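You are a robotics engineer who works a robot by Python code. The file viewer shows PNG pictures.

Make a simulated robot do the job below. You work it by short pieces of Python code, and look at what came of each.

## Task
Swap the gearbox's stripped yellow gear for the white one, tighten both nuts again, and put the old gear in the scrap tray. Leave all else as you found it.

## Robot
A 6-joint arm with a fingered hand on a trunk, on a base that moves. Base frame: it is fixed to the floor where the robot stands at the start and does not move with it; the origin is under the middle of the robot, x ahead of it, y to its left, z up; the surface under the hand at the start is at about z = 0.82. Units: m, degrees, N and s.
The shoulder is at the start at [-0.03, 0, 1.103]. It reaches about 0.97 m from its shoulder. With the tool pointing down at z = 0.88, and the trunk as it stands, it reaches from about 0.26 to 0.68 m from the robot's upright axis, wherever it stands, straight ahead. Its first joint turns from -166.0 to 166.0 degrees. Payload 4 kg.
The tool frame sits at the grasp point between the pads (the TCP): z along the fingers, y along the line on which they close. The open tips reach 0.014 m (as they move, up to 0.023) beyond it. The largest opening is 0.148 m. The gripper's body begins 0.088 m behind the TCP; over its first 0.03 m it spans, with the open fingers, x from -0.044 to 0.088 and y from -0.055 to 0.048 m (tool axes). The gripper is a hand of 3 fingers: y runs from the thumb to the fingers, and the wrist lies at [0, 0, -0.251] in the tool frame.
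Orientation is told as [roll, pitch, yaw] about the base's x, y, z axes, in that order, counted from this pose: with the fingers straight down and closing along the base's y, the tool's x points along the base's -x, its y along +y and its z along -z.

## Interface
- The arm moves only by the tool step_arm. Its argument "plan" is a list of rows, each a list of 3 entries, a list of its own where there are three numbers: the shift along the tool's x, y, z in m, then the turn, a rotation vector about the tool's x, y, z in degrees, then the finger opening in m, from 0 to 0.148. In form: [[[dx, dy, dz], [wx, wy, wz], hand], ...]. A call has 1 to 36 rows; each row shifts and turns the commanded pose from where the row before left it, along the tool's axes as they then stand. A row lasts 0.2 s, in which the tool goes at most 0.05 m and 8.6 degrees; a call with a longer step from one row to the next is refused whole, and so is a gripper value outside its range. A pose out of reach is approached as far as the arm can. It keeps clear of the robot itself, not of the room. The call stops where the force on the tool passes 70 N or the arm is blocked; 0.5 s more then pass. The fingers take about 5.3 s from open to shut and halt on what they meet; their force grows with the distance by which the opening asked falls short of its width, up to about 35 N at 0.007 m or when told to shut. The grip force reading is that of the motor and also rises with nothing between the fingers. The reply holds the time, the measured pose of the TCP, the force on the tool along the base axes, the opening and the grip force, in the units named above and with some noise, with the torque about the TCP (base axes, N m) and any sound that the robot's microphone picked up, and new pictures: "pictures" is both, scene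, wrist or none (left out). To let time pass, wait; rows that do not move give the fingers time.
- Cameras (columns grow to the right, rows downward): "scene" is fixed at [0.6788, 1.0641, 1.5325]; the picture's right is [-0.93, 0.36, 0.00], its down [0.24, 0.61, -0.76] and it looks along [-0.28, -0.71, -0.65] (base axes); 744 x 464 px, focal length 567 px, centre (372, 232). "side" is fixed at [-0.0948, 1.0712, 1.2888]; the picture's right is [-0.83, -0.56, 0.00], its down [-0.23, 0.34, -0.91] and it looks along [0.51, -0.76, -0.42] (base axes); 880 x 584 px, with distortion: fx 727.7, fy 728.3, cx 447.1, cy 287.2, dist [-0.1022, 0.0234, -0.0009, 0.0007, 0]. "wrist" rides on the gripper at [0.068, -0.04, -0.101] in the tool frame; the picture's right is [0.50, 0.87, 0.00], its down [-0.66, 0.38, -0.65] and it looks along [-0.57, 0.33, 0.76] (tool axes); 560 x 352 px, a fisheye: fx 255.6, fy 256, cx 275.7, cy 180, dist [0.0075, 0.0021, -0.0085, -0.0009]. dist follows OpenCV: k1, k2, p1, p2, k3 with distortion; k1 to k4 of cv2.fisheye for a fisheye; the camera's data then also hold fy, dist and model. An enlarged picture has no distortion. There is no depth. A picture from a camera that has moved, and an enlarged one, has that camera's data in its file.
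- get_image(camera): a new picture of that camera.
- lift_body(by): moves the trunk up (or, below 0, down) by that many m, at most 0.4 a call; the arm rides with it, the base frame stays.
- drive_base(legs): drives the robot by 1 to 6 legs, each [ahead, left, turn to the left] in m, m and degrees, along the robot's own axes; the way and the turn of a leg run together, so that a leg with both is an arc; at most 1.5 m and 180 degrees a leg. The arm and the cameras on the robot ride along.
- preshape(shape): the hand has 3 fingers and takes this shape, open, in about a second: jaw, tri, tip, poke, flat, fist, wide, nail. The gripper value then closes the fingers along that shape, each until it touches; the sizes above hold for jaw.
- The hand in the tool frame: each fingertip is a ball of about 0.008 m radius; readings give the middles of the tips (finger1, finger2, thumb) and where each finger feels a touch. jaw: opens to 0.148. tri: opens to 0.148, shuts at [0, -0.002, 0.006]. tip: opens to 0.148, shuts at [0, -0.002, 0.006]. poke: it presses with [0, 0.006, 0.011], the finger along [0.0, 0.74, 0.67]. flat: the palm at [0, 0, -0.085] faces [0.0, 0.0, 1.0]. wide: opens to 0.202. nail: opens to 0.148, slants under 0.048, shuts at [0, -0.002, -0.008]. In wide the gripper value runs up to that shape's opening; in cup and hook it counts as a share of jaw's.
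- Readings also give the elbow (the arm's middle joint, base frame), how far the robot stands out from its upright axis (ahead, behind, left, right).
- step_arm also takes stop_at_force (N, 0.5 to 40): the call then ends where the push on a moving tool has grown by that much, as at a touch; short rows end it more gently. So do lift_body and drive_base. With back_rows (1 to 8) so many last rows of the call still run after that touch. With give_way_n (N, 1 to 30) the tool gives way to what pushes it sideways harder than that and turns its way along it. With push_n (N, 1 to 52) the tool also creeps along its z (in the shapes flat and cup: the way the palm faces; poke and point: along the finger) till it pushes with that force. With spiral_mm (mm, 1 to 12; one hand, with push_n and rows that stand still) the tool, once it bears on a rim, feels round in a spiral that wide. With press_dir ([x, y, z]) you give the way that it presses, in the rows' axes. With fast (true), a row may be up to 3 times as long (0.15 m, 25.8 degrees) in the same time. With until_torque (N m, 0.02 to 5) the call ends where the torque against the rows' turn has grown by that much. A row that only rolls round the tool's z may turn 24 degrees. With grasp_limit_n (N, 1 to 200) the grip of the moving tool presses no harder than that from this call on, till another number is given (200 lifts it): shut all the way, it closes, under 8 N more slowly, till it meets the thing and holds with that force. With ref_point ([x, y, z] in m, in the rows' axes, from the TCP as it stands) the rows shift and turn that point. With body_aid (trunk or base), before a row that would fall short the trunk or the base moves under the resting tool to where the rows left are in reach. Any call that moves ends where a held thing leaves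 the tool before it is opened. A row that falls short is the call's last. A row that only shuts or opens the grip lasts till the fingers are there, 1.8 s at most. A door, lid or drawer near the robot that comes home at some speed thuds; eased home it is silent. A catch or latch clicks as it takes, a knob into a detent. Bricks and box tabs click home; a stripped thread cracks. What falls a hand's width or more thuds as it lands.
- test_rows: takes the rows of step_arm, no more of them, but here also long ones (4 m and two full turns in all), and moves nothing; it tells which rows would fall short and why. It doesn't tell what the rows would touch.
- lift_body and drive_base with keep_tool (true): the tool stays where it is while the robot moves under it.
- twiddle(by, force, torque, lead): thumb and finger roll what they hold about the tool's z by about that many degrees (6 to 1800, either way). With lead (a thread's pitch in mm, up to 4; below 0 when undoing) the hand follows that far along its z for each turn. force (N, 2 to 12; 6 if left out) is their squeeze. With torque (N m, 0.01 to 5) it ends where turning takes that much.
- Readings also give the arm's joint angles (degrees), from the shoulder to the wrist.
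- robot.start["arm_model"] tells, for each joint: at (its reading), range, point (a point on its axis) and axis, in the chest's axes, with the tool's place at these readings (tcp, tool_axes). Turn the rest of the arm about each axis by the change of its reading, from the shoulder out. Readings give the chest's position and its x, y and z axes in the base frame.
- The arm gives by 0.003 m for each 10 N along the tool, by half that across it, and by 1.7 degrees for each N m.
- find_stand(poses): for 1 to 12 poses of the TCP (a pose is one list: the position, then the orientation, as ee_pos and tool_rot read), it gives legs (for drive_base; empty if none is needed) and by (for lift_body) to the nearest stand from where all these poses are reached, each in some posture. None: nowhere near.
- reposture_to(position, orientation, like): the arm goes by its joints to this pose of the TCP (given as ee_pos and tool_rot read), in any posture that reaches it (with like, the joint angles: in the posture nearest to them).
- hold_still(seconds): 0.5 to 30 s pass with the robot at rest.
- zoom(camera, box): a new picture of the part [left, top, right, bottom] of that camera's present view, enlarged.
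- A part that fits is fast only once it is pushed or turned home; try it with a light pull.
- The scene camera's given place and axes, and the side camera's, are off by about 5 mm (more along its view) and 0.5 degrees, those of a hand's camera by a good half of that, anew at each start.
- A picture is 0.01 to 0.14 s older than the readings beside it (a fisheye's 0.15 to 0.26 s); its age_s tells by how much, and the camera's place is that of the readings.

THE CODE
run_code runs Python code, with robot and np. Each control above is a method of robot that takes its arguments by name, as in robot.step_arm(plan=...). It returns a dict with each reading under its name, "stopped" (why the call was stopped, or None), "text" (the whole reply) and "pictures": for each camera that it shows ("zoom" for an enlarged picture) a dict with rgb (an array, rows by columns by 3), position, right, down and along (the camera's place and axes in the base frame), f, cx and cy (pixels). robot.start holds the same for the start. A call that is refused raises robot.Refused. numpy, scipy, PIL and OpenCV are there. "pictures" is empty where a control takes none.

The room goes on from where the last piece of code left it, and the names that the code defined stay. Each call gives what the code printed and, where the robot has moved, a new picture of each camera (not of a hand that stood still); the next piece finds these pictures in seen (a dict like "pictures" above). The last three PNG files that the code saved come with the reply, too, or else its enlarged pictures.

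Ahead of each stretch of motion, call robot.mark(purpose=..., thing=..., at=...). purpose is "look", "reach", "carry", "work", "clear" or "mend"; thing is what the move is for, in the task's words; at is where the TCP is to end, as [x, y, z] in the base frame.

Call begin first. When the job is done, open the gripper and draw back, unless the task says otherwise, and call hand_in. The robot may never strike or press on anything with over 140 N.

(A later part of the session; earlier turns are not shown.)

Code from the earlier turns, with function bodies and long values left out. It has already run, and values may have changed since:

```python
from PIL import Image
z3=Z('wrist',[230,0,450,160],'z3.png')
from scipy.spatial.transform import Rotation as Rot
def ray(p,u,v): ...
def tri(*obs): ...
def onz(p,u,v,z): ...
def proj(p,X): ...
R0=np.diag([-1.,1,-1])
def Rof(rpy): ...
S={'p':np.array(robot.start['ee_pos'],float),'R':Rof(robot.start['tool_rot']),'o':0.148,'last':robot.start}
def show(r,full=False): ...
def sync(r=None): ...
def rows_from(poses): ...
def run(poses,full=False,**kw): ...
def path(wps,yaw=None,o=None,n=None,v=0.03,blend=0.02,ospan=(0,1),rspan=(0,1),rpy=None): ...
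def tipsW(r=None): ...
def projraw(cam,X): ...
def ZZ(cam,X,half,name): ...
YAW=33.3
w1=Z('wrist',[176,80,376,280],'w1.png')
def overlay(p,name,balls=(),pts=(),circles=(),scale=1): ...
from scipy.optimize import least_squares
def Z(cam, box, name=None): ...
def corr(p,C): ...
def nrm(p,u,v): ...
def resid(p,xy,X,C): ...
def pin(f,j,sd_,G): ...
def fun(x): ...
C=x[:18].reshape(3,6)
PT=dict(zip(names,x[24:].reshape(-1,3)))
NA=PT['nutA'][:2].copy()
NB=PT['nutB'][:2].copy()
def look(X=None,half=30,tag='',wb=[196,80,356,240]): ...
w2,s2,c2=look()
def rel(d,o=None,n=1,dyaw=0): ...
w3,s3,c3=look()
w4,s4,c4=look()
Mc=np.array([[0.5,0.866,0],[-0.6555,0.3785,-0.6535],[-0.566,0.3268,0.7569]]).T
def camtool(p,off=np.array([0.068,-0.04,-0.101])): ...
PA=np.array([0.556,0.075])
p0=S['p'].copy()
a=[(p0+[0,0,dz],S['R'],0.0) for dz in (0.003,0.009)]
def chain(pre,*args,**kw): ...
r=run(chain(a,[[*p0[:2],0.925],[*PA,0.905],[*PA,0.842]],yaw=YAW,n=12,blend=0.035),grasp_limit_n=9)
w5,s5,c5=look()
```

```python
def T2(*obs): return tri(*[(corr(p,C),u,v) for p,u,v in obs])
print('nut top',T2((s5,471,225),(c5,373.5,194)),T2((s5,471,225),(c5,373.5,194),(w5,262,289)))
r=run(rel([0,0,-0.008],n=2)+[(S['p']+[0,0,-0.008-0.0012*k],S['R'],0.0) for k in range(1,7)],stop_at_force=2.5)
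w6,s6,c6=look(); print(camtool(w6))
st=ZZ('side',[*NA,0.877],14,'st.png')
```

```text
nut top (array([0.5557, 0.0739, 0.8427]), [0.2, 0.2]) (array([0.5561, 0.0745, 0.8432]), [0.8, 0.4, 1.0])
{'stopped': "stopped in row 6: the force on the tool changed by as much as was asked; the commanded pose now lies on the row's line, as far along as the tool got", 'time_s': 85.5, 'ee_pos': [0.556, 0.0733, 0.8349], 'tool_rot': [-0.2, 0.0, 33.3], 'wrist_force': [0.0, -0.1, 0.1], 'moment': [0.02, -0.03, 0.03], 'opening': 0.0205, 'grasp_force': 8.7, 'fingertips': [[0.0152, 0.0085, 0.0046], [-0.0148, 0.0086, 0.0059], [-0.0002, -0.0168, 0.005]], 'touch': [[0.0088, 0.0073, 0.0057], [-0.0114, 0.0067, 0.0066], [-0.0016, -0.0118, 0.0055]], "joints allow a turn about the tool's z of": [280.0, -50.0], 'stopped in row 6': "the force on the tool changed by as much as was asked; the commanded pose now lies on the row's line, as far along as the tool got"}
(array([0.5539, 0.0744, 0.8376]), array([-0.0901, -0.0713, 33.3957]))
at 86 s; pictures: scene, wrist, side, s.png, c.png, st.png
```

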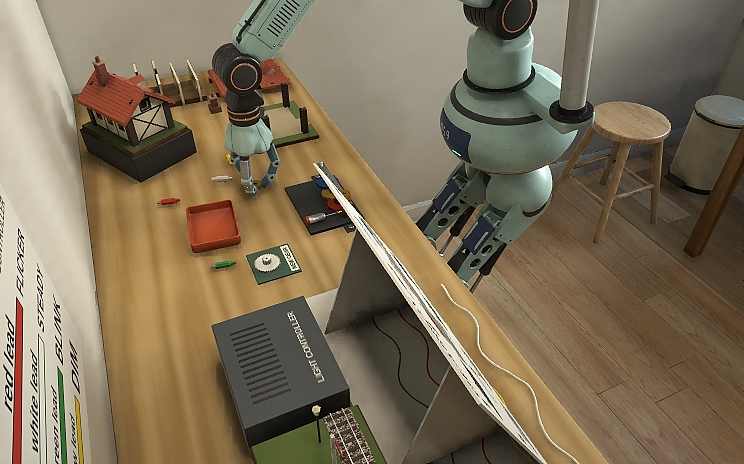

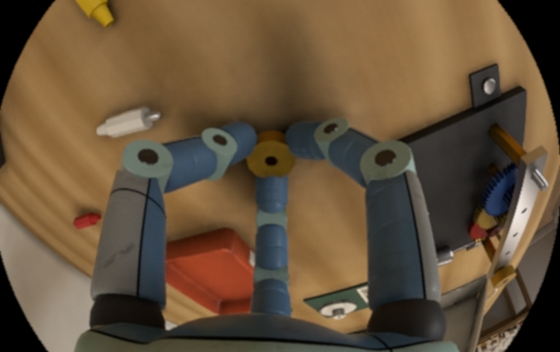

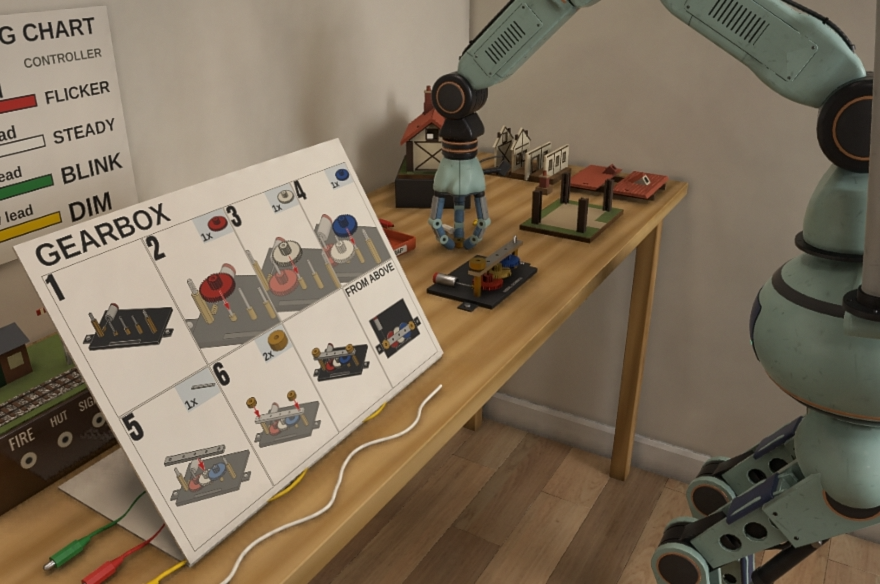

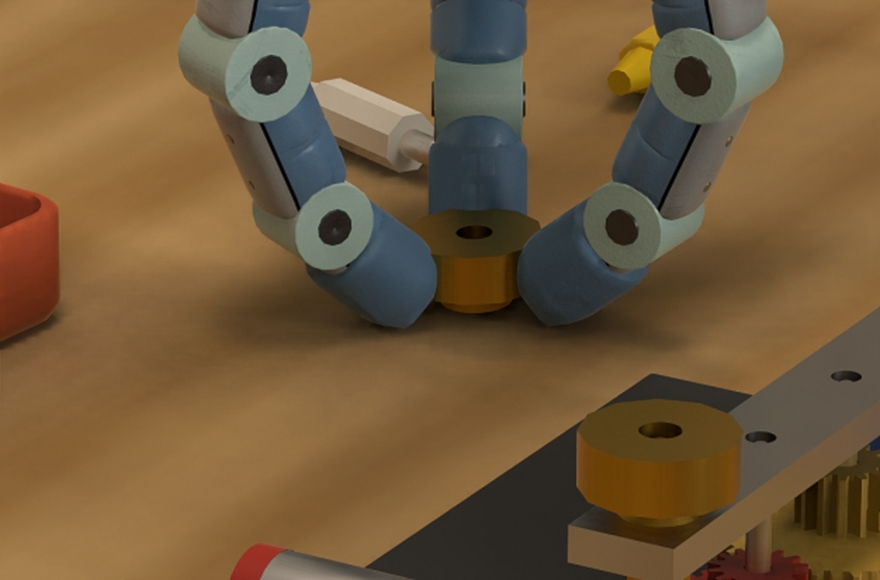

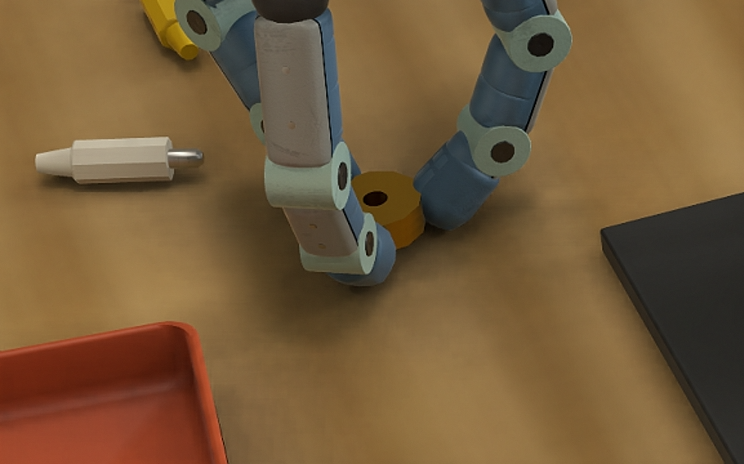

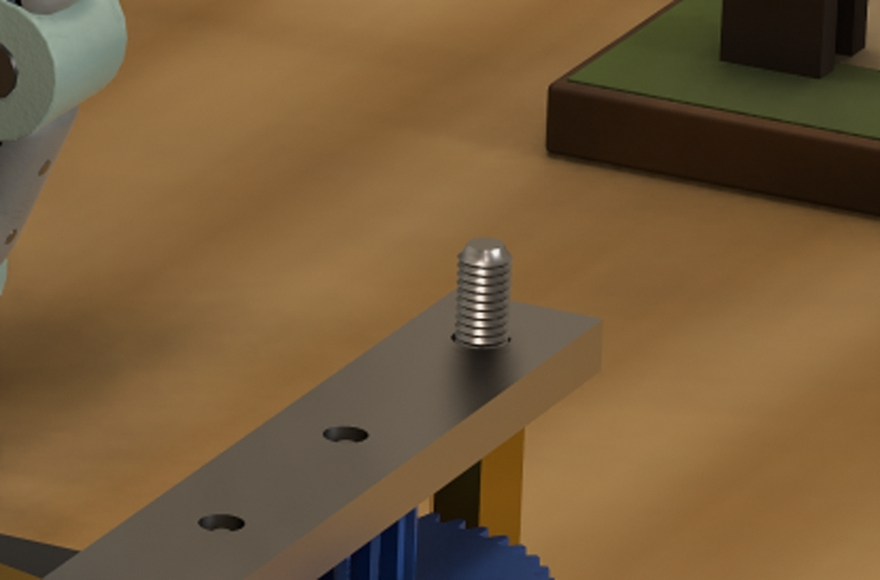

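```python
def best(r=None):
    r=r or S['last']; p=robot.get_image(camera='wrist')['pictures']['wrist']
    q,e=camtool(p); q=q-np.array([-0.0016,0.0005,0.0018])
    return 0.5*(q+np.array(r['ee_pos'])), 0.5*(e+np.array(r['tool_rot'])), q
def sync(r=None):
    p,e,_=best(r); S['p']=p; S['R']=Rof(e)
sync()
p0=S['p'].copy()
robot.mark(purpose='clear',thing='first nut',at=[*p0[:2],p0[2]])
run(rel([0,0,0],o=0.036))
robot.mark(purpose='reach',thing='second nut',at=[*NB,0.888])
r=run(path([[*p0[:2],0.915],[*NB,0.925],[*NB,0.903]],yaw=YAW,n=12,blend=0.04))
w7,s7,c7=look(); print(best())
zA=ZZ('side',[*PA,0.83],20,None); zA2=ZZ('scene',[*PA,0.83],20,'zA2.png')
```

```text
{'stopped': None, 'time_s': 86.8, 'ee_pos': [0.556, 0.0734, 0.8348], 'tool_rot': [-0.2, 0.0, 33.3], 'wrist_force': [-0.2, -0.7, 0.5], 'mean force': [0.15, -0.11, 0.83], 'moment': [0.01, 0.0, -0.01], 'opening': 0.0374, 'grasp_force': 0.1, 'fingertips': [[0.0236, 0.0133, 0.0057], [-0.0242, 0.0137, 0.0061], [-0.0006, -0.0257, 0.0064]], "joints allow a turn about the tool's z of": [280.0, -50.0]}
{'stopped': None, 'time_s': 89.6, 'ee_pos': [0.4134, 0.2409, 0.9035], 'tool_rot': [0.2, -0.3, 33.3], 'wrist_force': [-0.6, -0.4, 1.2], 'moment': [-0.03, 0.02, 0.02], 'opening': 0.0367, 'grasp_force': 0.1, 'fingertips': [[0.0236, 0.0133, 0.0057], [-0.0225, 0.0128, 0.0065], [-0.0006, -0.0257, 0.0064]], "joints allow a turn about the tool's z of": [260.0, -80.0]}
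(array([0.4143, 0.2408, 0.903 ]), array([ 0.1803, -0.2327, 33.3031]), array([0.4152, 0.2407, 0.9024]))
at 90 s; pictures: scene, wrist, side, s.png, c.png, zA2.png
```

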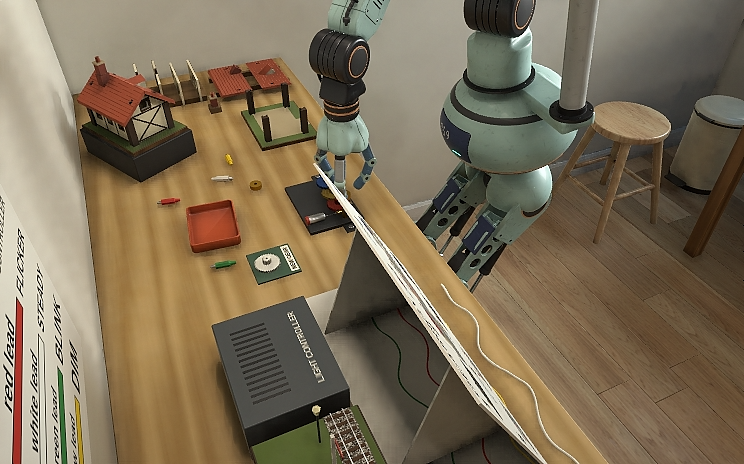

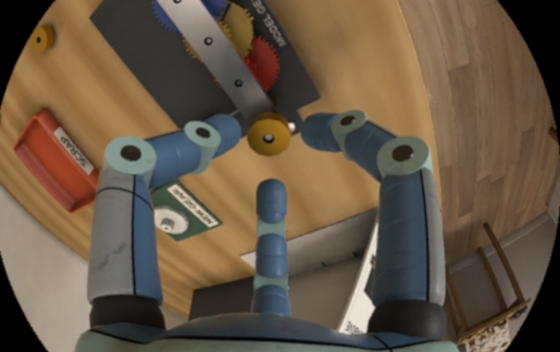

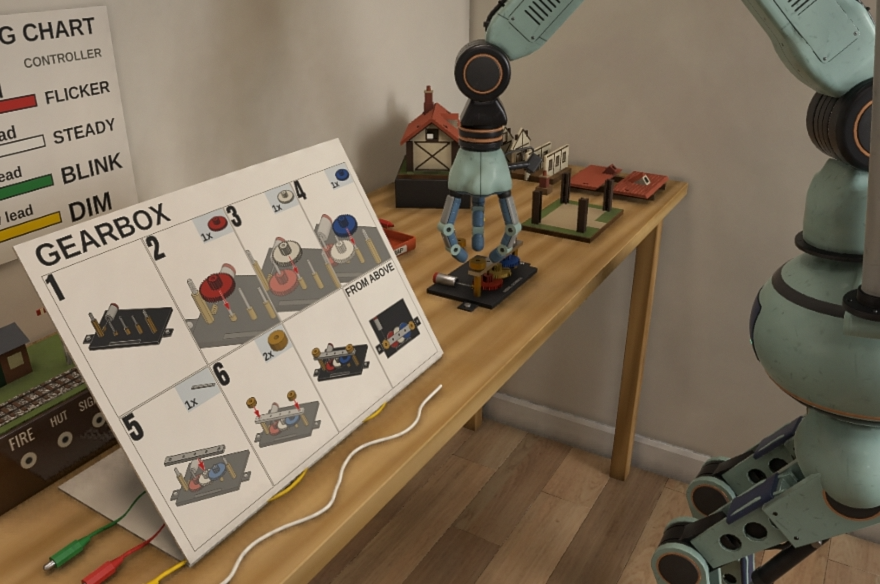

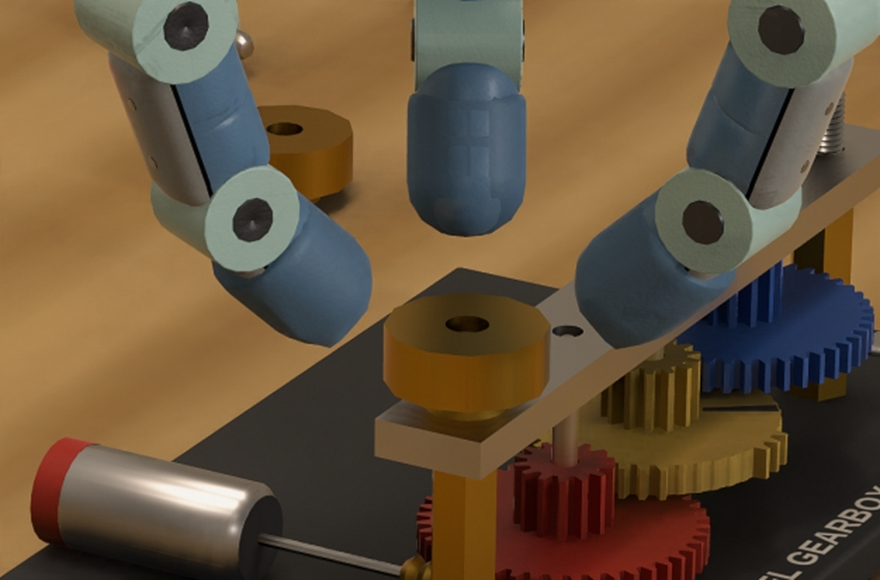

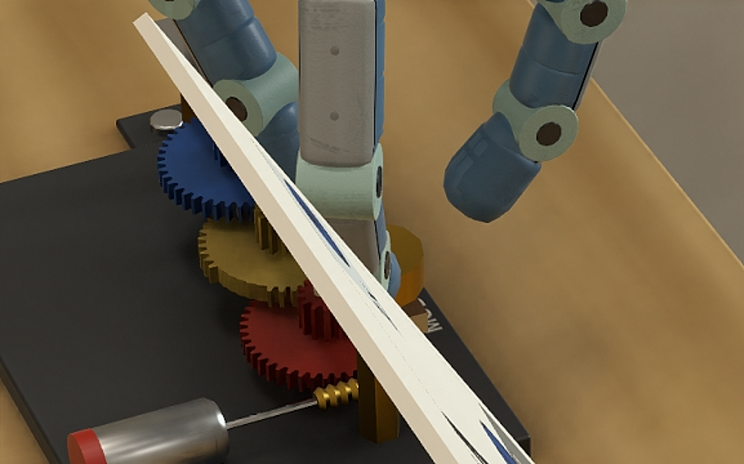

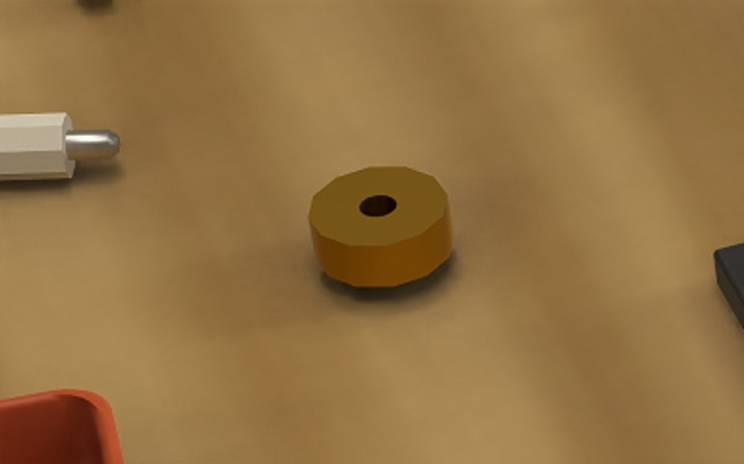

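```python
PA_=T2((zA2,378,205.5),(s7,284,128.5)); print('nut A parked',PA_)
Image.fromarray(w7['rgb']).save('w7.png')
w7b=Z('wrist',[150,0,350,170],'w7b.png')
print(w7b['f'])
for p,(u,v),z in ((w3,(263.5,281),0.8866),(w4,(262,289),0.8935),(w5,(262,289),0.8427)):
    print(onz(corr(p,C),u,v,z), camtool(p)[0])
```

```text
nut A parked (array([0.5563, 0.0738, 0.8333]), [0.0, 0.0])
548.1
[0.424  0.114  0.8866] [0.4214 0.1149 0.8905]
[0.4227 0.1171 0.8935] [0.42   0.1156 0.8958]
[0.5573 0.0752 0.8427] [0.5541 0.0753 0.8458]
at 90 s; pictures: w7.png, w7b.png
```

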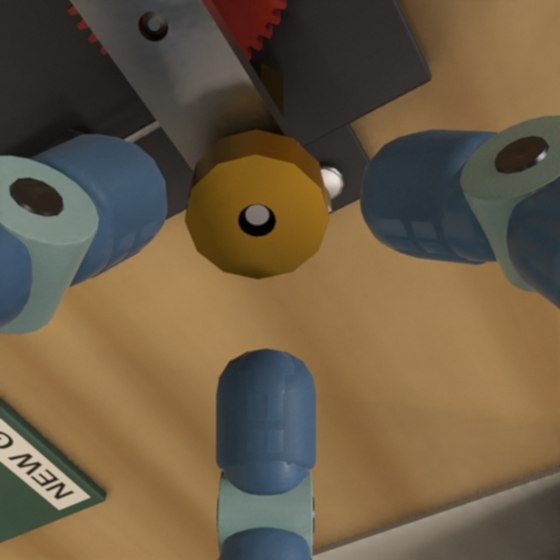

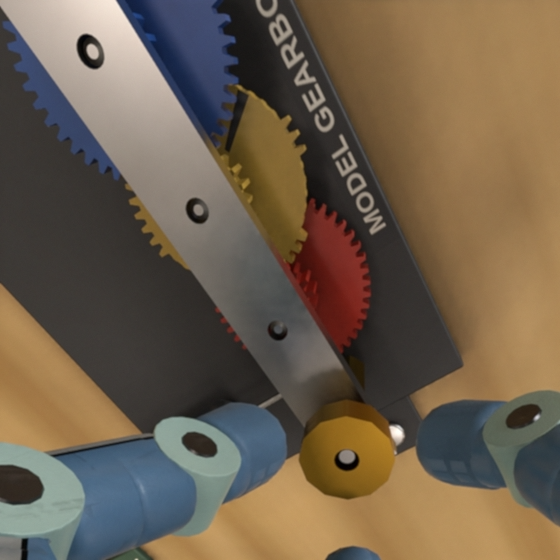

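```python
def pnp(obs,sr=0.1):
    p0=obs[0][0]; ob=[(corr(p,C),nrm(p,u,v),np.array(X)) for p,u,v,X in obs]
    def f(x):
        out=[]; dR=Rot.from_rotvec(x[3:]).as_matrix()
        for q,xy,X in ob:
            d=dR.T@(X-q['position']-x[:3]); out+=list((np.array([d@q['right'],d@q['down']])-xy*(d@q['along']))/0.00025)
        return np.r_[out,x[:3]/0.0015,np.degrees(x[3:])/sr]
    s=least_squares(f,np.zeros(6),x_scale=1e-3)
    print(' pnp shift',s.x[:3]*1000,'res',np.round(s.fun[:-6]*0.25,2))
    return camtool(p0)[0]+s.x[:3]+np.cross(s.x[3:],camtool(p0)[0]-p0['position'])
print('w1',pnp([(w1,268.5,175,PT['nutA']),(w1,330,238,PT['hBlue']),(w1,373.5,303,PT['hYel']),(w1,410,358.5,PT['hRed']),(w1,453.5,442,PT['nutB'])]))
print('w2',pnp([(w2,275,279,PT['nutA']),(w2,360,359.5,PT['hBlue']),(w2,420.5,447,PT['hYel']),(w2,470.5,519.5,PT['hRed'])]))
t3=pnp([(w3,263.5,281,PT['nutA']+[0,0,0.002]),(w3,350,358,PT['hBlue']),(w3,412,448,PT['hYel']),(w3,463,522,PT['hRed'])]); print('w3',t3,NA-t3[:2])
t7=pnp([(w7,257,220,PT['nutB']),(w7b,90,51,PT['hBlue']),(w7b,197.5,211,PT['hYel']),(w7b,277.5,330,PT['hRed']),(w7,430,76,PT['c4'])]); print('w7',t7,NB-t7[:2])
```

```text
pnp shift [-0.2235 -0.3499  0.5357] res [ 0.06 -0.08 -0.09 -0.02  0.09  0.04  0.06 -0.01 -0.12  0.08]
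w1 [0.4184 0.1112 0.9133]
 pnp shift [-0.0013  0.1414  1.3894] res [-0.11 -0.01  0.02  0.    0.13 -0.01 -0.03  0.05]
w2 [0.4216 0.1136 0.8893]
 pnp shift [-0.8517  0.6074 -1.5035] res [-0.08  0.1   0.18  0.03  0.1  -0.11 -0.17 -0.04]
w3 [0.4205 0.1155 0.889 ] [ 0.0022 -0.0017]
 pnp shift [-1.6717  0.0821  0.2334] res [-0.04 -0.1   0.04  0.1  -0.02 -0.26 -0.05 -0.05  0.11  0.3 ]
w7 [0.4119 0.2413 0.9045] [ 0.0031 -0.0029]
at 90 s; pictures: none, as the robot has not moved
```

```python
robot.mark(purpose='reach',thing='second nut',at=[*NB,0.888])
q=S['p']+[0.0009,-0.0012,-0.0152]
run(path([q+[0,0,0.007],q],o=0.031,n=4))
robot.mark(purpose='work',thing='second nut',at=[*NB,0.893])
r=robot.twiddle(by=-1800,lead=-1.0); show(r)
w8,s8,c8=look(); print(best())
```

```text
{'stopped': None, 'time_s': 90.8, 'ee_pos': [0.4143, 0.2384, 0.8878], 'tool_rot': [0.2, -0.3, 33.3], 'wrist_force': [-0.1, -0.9, -0.7], 'moment': [0.0, -0.02, 0.0], 'opening': 0.0306, 'grasp_force': 0.0, 'fingertips': [[0.019, 0.0113, 0.0055], [-0.0198, 0.0109, 0.0062], [-0.0003, -0.023, 0.0061]], "joints allow a turn about the tool's z of": [260.0, -80.0]}
{'stopped': None, 'time_s': 151.8, 'ee_pos': [0.4164, 0.238, 0.889], 'tool_rot': [0.6, -0.2, 93.3], 'wrist_force': [0.5, 0.2, 0.2], 'mean force': [0.18, 0.2, 0.0], 'moment': [0.0, 0.03, -0.01], 'opening': 0.029, 'grasp_force': 0.0, 'fingertips': [[0.0204, 0.0106, 0.0067], [-0.0198, 0.0109, 0.0062], [-0.0003, -0.023, 0.0061]], 'fingers rolled': -960.0, 'strokes': 6}
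(array([0.4166, 0.2381, 0.8892]), array([ 0.6147, -0.2193, 93.2803]), array([0.4168, 0.2382, 0.8893]))
at 152 s; pictures: scene, wrist, side, w.png, s.png, c.png
```

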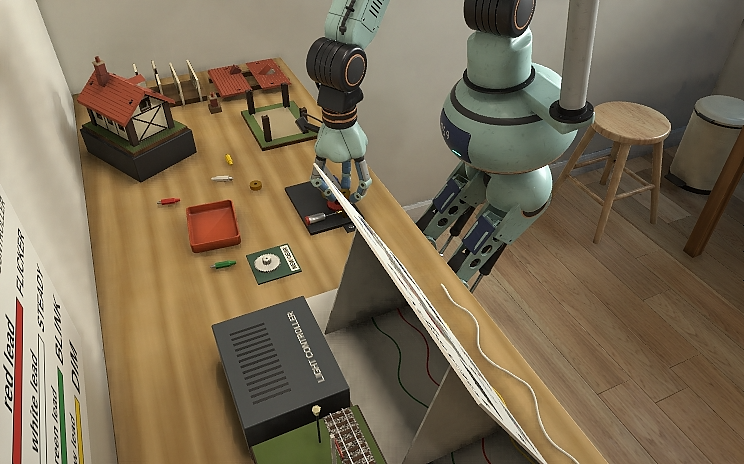

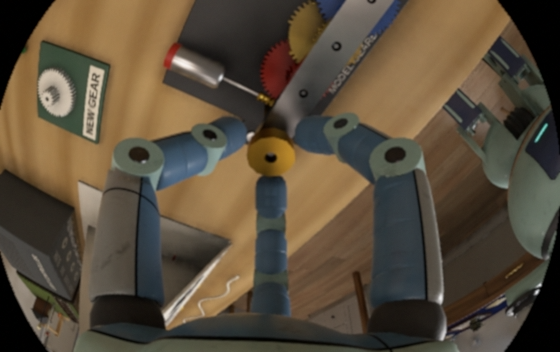

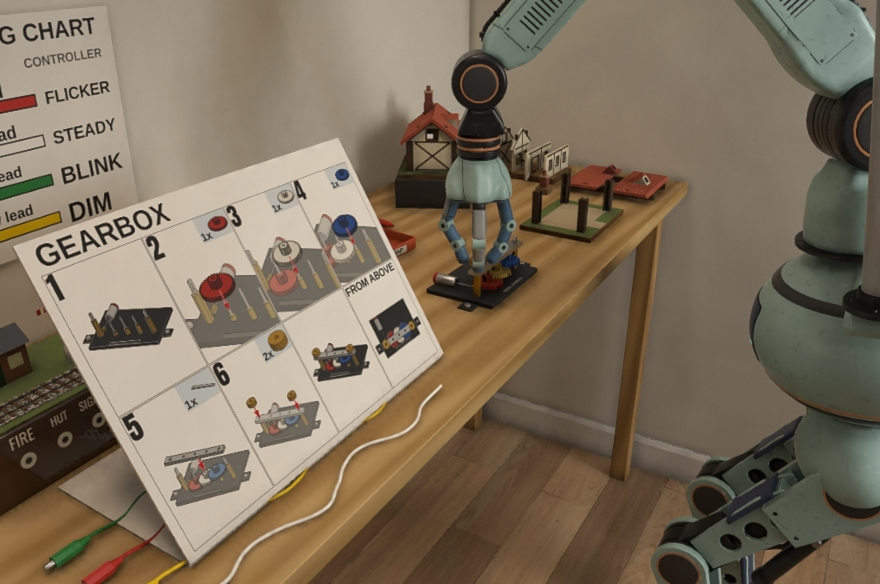

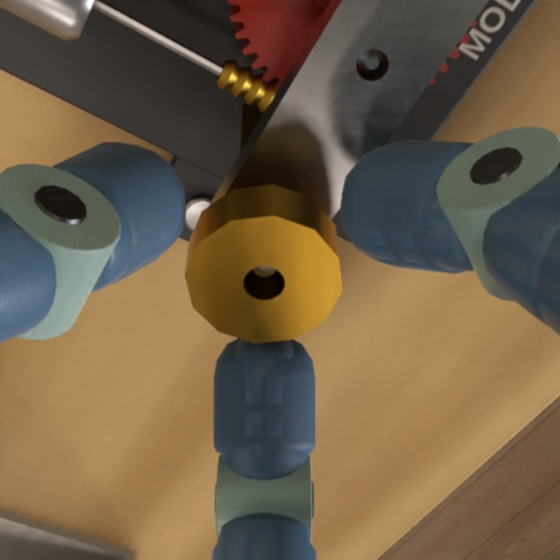

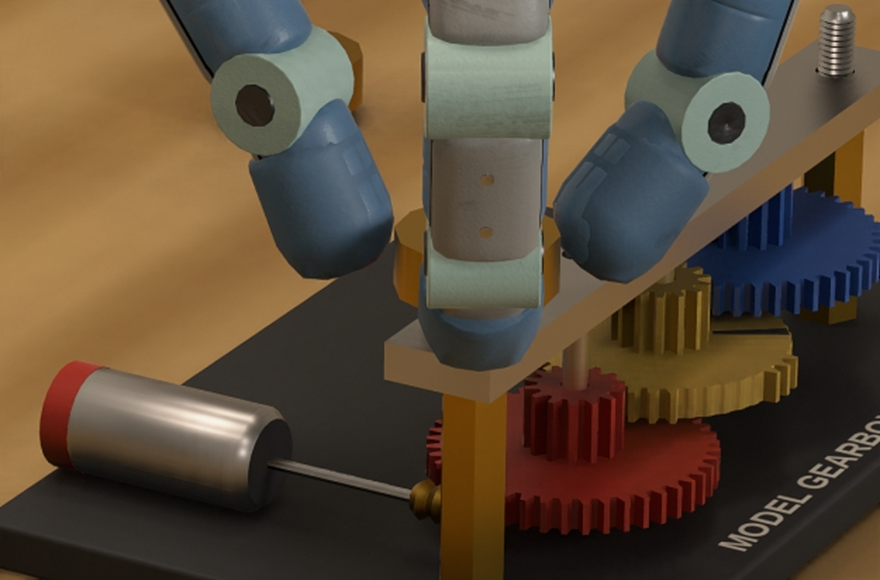

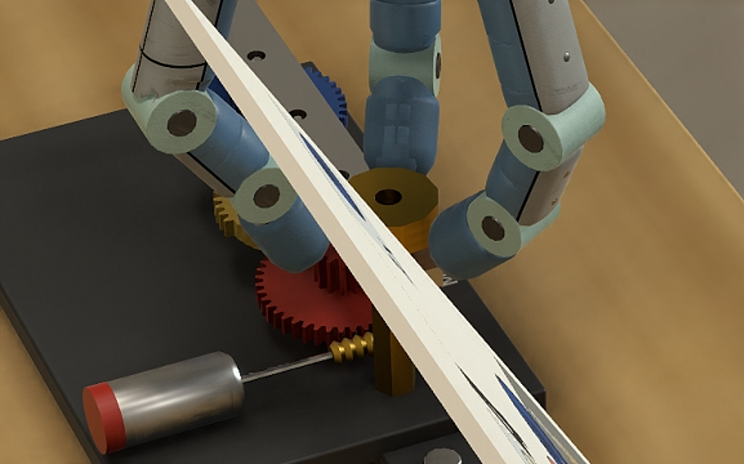

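```python
w8b=Z('wrist',[20,35,125,150],'w8b.png')
r=robot.twiddle(by=-720,lead=-1.0); show(r)
w9,s9,c9=look(); print(best())
```

```text
{'stopped': 'it has come off its thread and is still held', 'time_s': 165.7, 'ee_pos': [0.4159, 0.2385, 0.8946], 'tool_rot': [0.5, -0.2, 93.3], 'wrist_force': [-0.2, 0.4, -0.8], 'moment': [0.03, 0.0, 0.02], 'opening': 0.0181, 'grasp_force': 6.0, 'fingertips': [[0.0151, 0.0083, 0.0059], [-0.0151, 0.009, 0.006], [0.0008, -0.0174, 0.0063]], 'touch': [[0.0098, 0.0067, 0.0065], [-0.0101, 0.0058, 0.006], [-0.0016, -0.0137, 0.0063]], 'fingers rolled': -180.0, 'strokes': 2}
(array([0.4157, 0.2379, 0.894 ]), array([ 0.5769, -0.1988, 93.3129]), array([0.4156, 0.2372, 0.8935]))
at 166 s; pictures: scene, wrist, side, w.png, s.png, c.png
```

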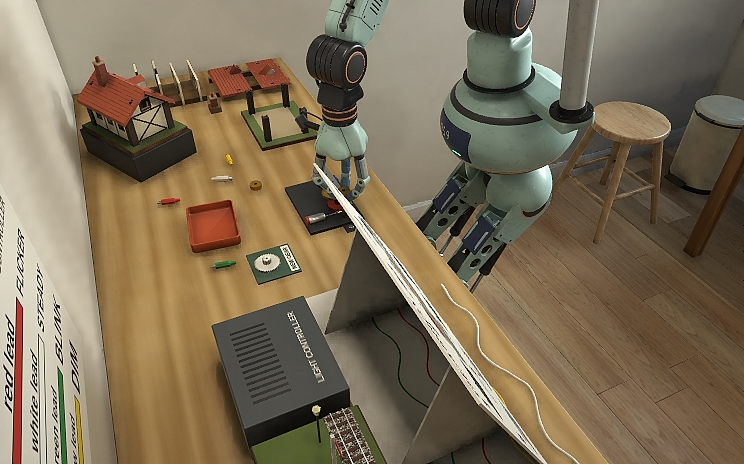

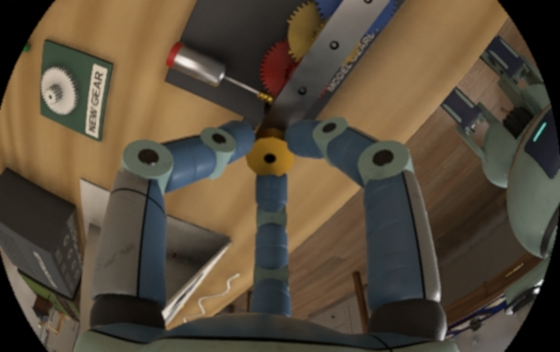

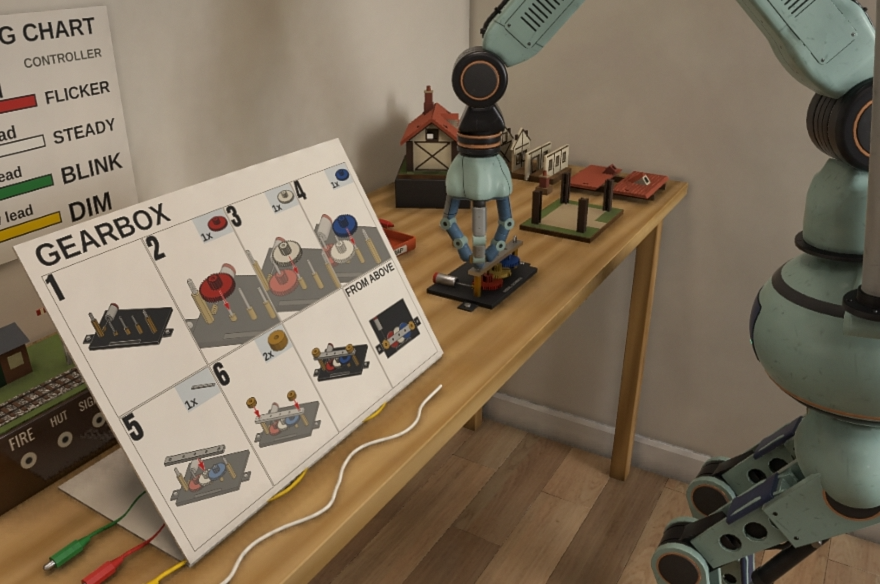

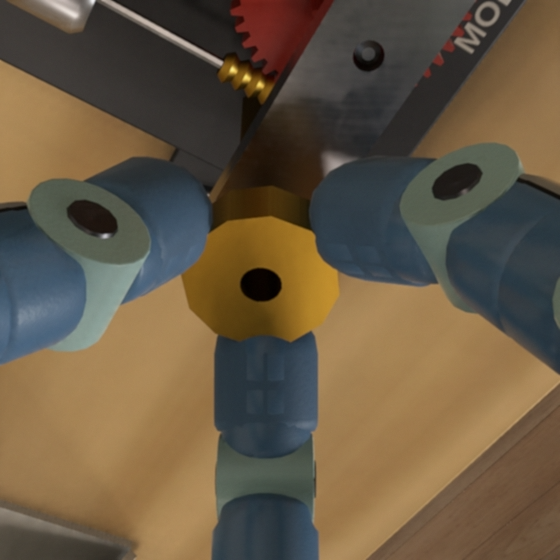

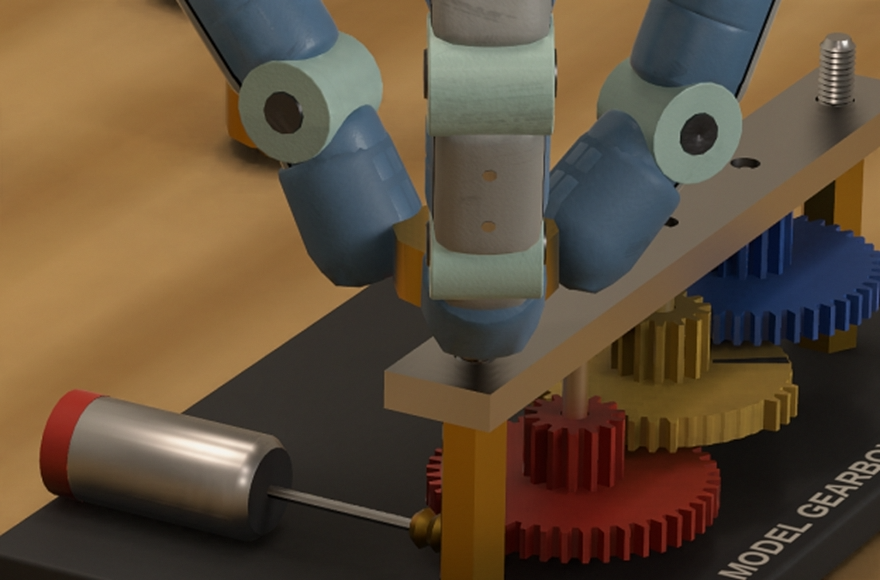

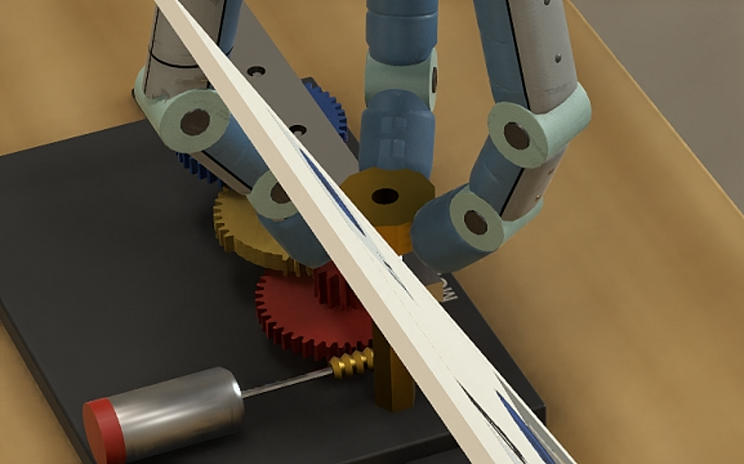

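```python
sync(); S['o']=0.0
DIR=(NB-NA)/np.linalg.norm(NB-NA); NRM=np.array([DIR[1],-DIR[0]]); YAW=np.degrees(np.arctan2(DIR[1],DIR[0]))-60; print(DIR,YAW)
PA=PA_[0][:2]; PB=PA+0.114*DIR
robot.mark(purpose='carry',thing='second nut',at=[*PB,0.835])
p0=S['p'].copy()
a=[(p0+[0,0,dz],S['R'],0.0) for dz in (0.003,0.009)]
r=run(chain(a,[[*p0[:2],0.925],[*PB,0.905],[*PB,0.840]],yaw=YAW,n=13,blend=0.035),grasp_limit_n=8)
if not r['stopped']:
    r=run(rel([0,0,-0.010],n=8),stop_at_force=2.5)
w10,s10,c10=look(); print(best())
```

```text
[-0.0619  0.9981] 33.54631356430467
{'stopped': None, 'time_s': 169.1, 'ee_pos': [0.549, 0.1874, 0.84], 'tool_rot': [0.1, -0.1, 33.9], 'wrist_force': [-0.1, -0.5, 0.1], 'moment': [0.01, 0.0, 0.0], 'opening': 0.019, 'grasp_force': 5.7, 'fingertips': [[0.0151, 0.0083, 0.0059], [-0.0151, 0.009, 0.006], [0.0008, -0.0174, 0.0063]], 'touch': [[0.01, 0.0068, 0.0066], [-0.0101, 0.0064, 0.0056], [-0.0018, -0.012, 0.0069]], "joints allow a turn about the tool's z of": [270.0, -70.0]}
{'stopped': "stopped in row 6: the force on the tool changed by as much as was asked; the commanded pose now lies on the row's line, as far along as the tool got", 'time_s': 170.8, 'ee_pos': [0.5489, 0.1876, 0.8352], 'tool_rot': [0.1, -0.1, 33.9], 'wrist_force': [0.5, -0.3, 1.1], 'moment': [0.01, 0.02, -0.03], 'opening': 0.019, 'grasp_force': 6.3, 'fingertips': [[0.0155, 0.0094, 0.0054], [-0.0151, 0.009, 0.006], [0.0008, -0.0174, 0.0063]], 'touch': [[0.0101, 0.0081, 0.0063], [-0.0098, 0.006, 0.0048], [-0.0018, -0.0115, 0.0062]], "joints allow a turn about the tool's z of": [270.0, -70.0], 'stopped in row 6': "the force on the tool changed by as much as was asked; the commanded pose now lies on the row's line, as far along as the tool got"}
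(array([0.5496, 0.1878, 0.835 ]), array([ 0.0531, -0.0765, 33.8658]), array([0.5504, 0.1879, 0.8348]))
at 171 s; pictures: scene, wrist, side, w.png, s.png, c.png
```

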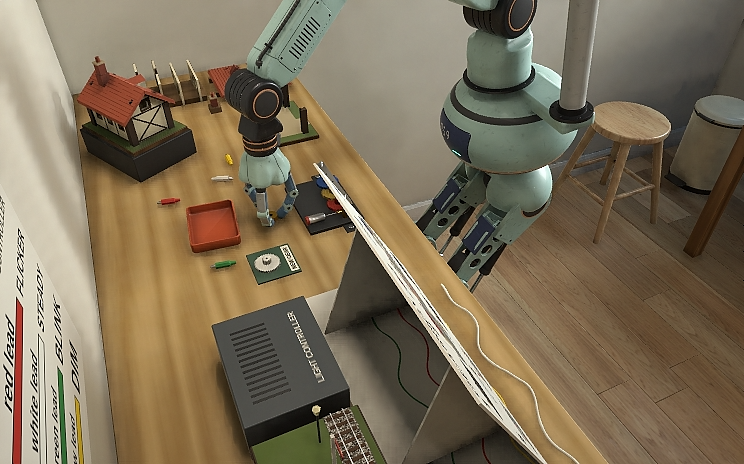

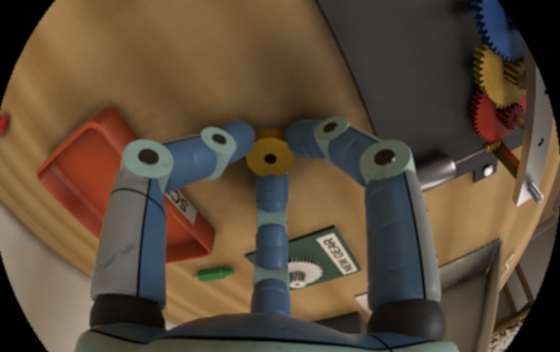

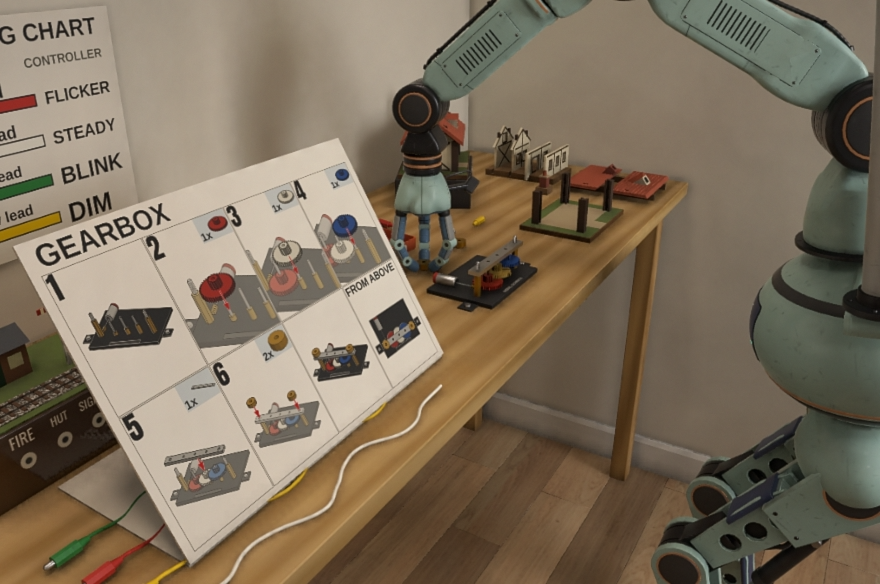

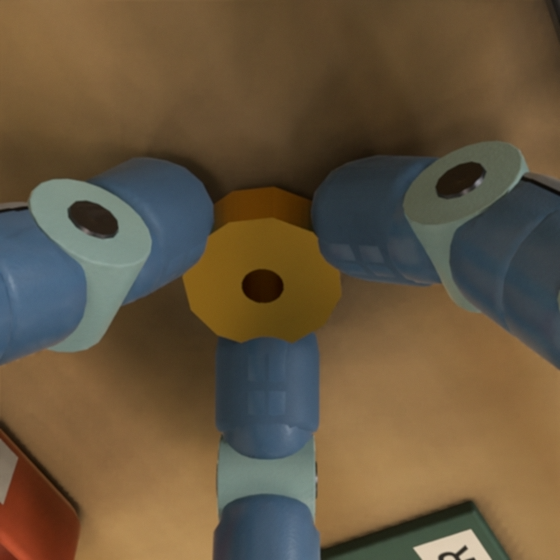

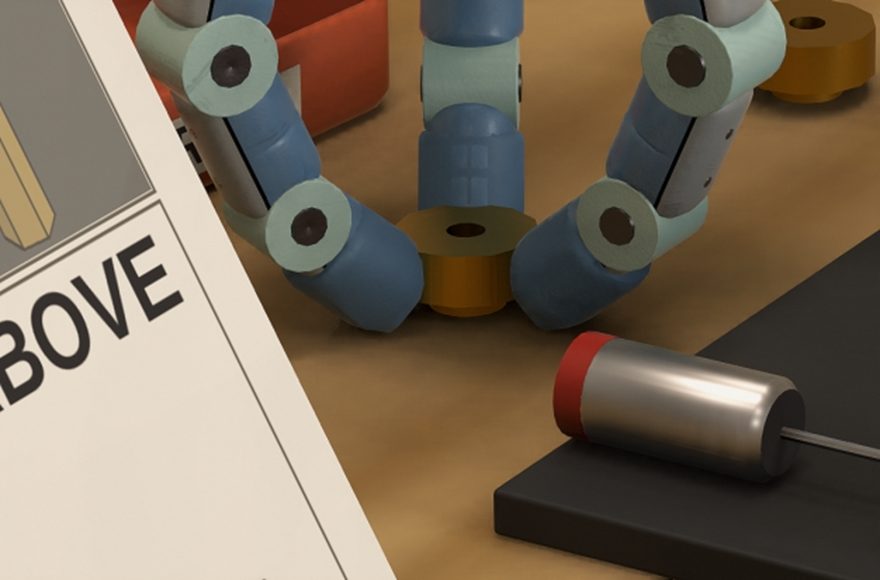

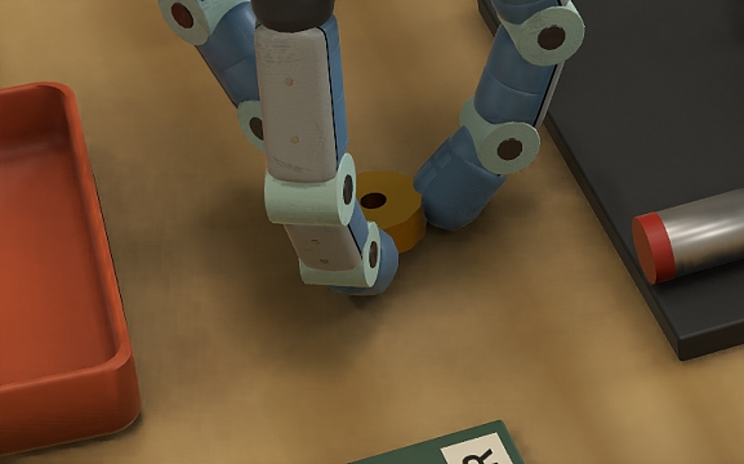

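```python
print('nut B',T2((s10,466,229.5),(c10,373,199.5)))
sync(); p0=S['p'].copy()
robot.mark(purpose='clear',thing='second nut',at=list(p0))
run(rel([0,0,0],o=0.034))
BC=(NA+NB)/2; GB=BC+0.0053*NRM
robot.mark(purpose='reach',thing='gearbox bridge',at=[*GB,0.8746])
r=run(path([[*p0[:2],0.905],[*GB,0.915],[*GB,0.892]],yaw=YAW,o=0.048,n=11,blend=0.04,ospan=(0.25,1)))
w11,s11,c11=look(half=45,wb=[160,30,390,260]); print(best(),GB)
```

```text
nut B (array([0.5503, 0.1878, 0.8335]), [0.1, 0.1])
{'stopped': None, 'time_s': 171.9, 'ee_pos': [0.549, 0.1876, 0.8351], 'tool_rot': [0.1, -0.1, 33.9], 'wrist_force': [0.0, 1.1, -0.6], 'mean force': [-0.43, 0.21, 0.51], 'moment': [-0.01, 0.03, 0.04], 'opening': 0.0339, 'grasp_force': 0.0, 'fingertips': [[0.0223, 0.0121, 0.0059], [-0.0226, 0.013, 0.0062], [-0.0004, -0.0258, 0.0056]], "joints allow a turn about the tool's z of": [270.0, -70.0]}
{'stopped': None, 'time_s': 174.4, 'ee_pos': [0.4216, 0.1772, 0.8917], 'tool_rot': [-0.4, 0.2, 33.3], 'wrist_force': [0.5, -0.9, 0.3], 'moment': [-0.01, -0.01, 0.03], 'opening': 0.0471, 'grasp_force': 0.0, 'fingertips': [[0.0276, 0.0157, 0.0048], [-0.0282, 0.0159, 0.006], [0.0, -0.0314, 0.0053]], "joints allow a turn about the tool's z of": [270.0, -70.0]}
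(array([0.422 , 0.1772, 0.8918]), array([-0.3379,  0.157 , 33.3239]), array([0.4224, 0.1772, 0.8919])) [0.4242 0.1764]
at 174 s; pictures: scene, wrist, side, w.png, s.png, c.png
```

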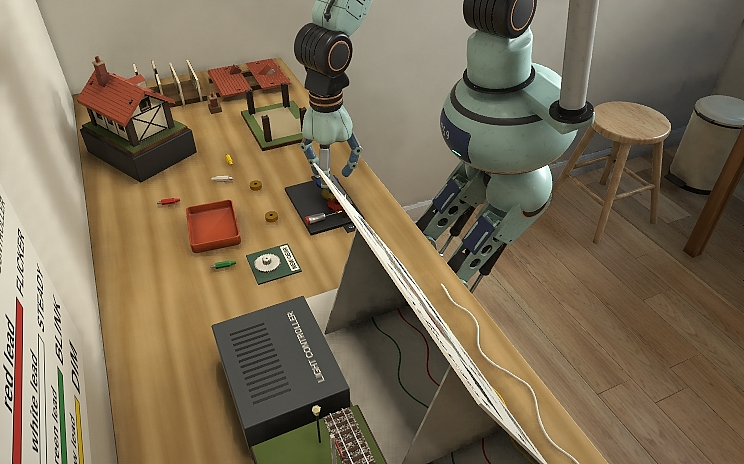

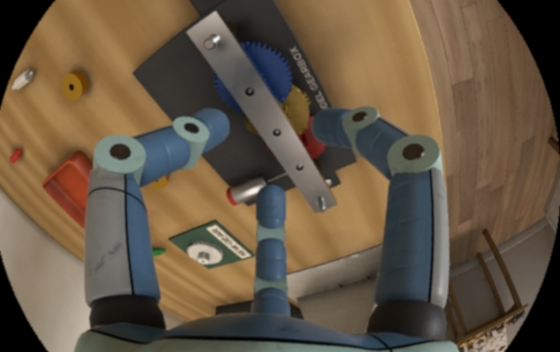

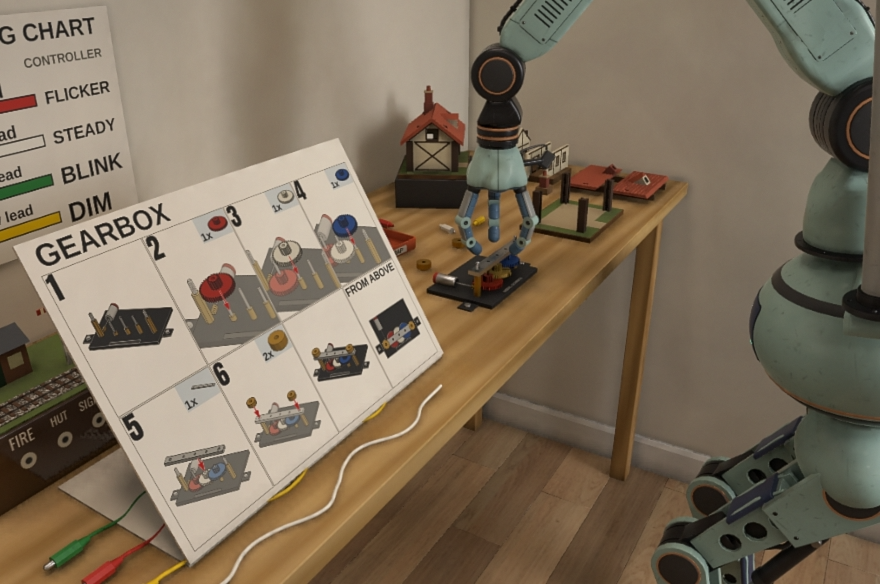

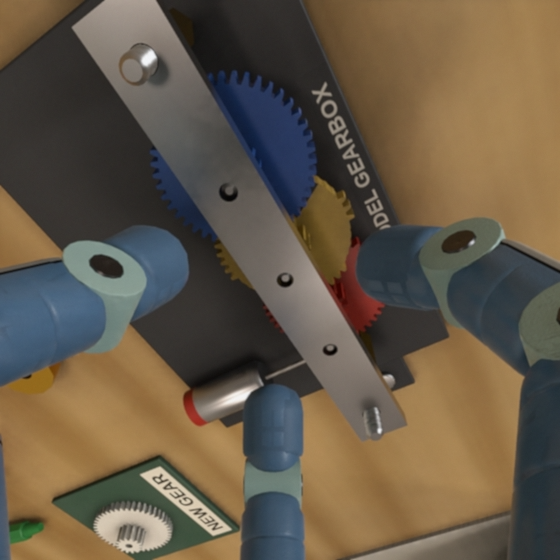

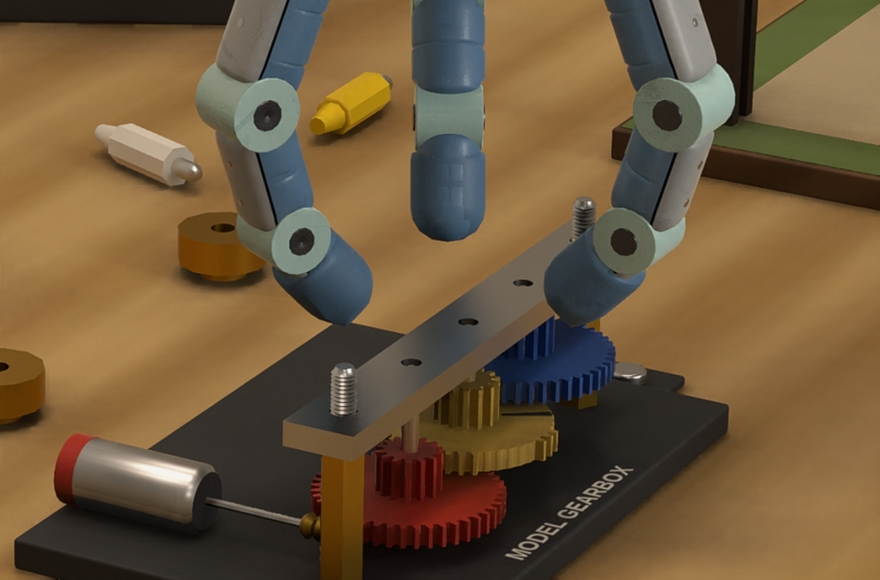

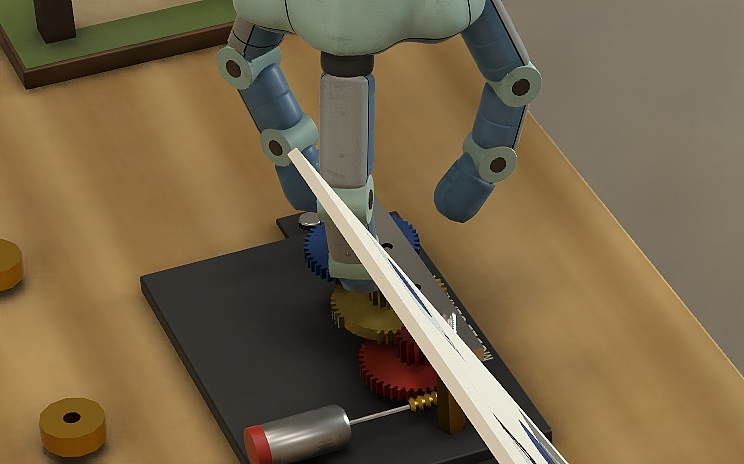

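```python
PB=np.array([0.5503,0.1878])
GOFF=np.array([0.0018,-0.0012,-0.0018])
t=pnp([(w11,228,192,PT['hBlue']),(w11,285,280,PT['hYel']),(w11,330,349.5,PT['hRed']),(w11,448,337,PT['c4'])])+GOFF
print(t)
d=np.r_[GB,0.8746]-0.5*(t+best()[0]); print(d)
q=S['p']+d
e=best()[1]; S['R']=Rof(e)
r=run(path([q+[0,0,0.010],q],yaw=YAW,n=5),stop_at_force=6)
if not r['stopped']: r=run(rel([0,0,0],o=0.0),grasp_limit_n=10)
w12,s12,c12=look(half=45,wb=[160,30,390,260]); print(best(),GB)
```

```text
pnp shift [-0.3987  0.2939  2.4159] res [-0.14  0.22 -0.06 -0.05 -0.1   0.02  0.32 -0.15]
[0.422  0.1768 0.8943]
[ 0.0021 -0.0006 -0.0184]
{'stopped': None, 'time_s': 175.9, 'ee_pos': [0.4236, 0.177, 0.8735], 'tool_rot': [0.3, 0.0, 33.6], 'wrist_force': [0.6, 0.1, 0.3], 'moment': [0.02, 0.02, 0.01], 'opening': 0.0471, 'grasp_force': 0.0, 'fingertips': [[0.0276, 0.0157, 0.0048], [-0.0282, 0.0159, 0.006], [0.0, -0.0314, 0.0053]], "joints allow a turn about the tool's z of": [270.0, -70.0]}
{'stopped': None, 'time_s': 178.4, 'ee_pos': [0.4262, 0.1771, 0.8727], 'tool_rot': [0.3, 0.0, 33.6], 'wrist_force': [3.7, 0.3, -0.5], 'mean force': [1.14, 0.33, 0.29], 'moment': [-0.01, -0.01, 0.05], 'opening': 0.0165, 'grasp_force': 9.9, 'fingertips': [[0.019, 0.0106, 0.0061], [-0.0079, -0.0013, 0.0052], [0.0004, -0.0151, 0.0051]], 'touch': [[0.014, 0.008, 0.0068], [-0.0032, 0.0017, 0.0046], [0.0053, -0.0119, 0.0051]], "joints allow a turn about the tool's z of": [270.0, -70.0]}
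(array([0.4267, 0.1762, 0.8725]), array([ 0.2882,  0.0539, 33.6131]), array([0.4271, 0.1754, 0.8724])) [0.4242 0.1764]
at 178 s; pictures: scene, wrist, side, w.png, s.png, c.png
```

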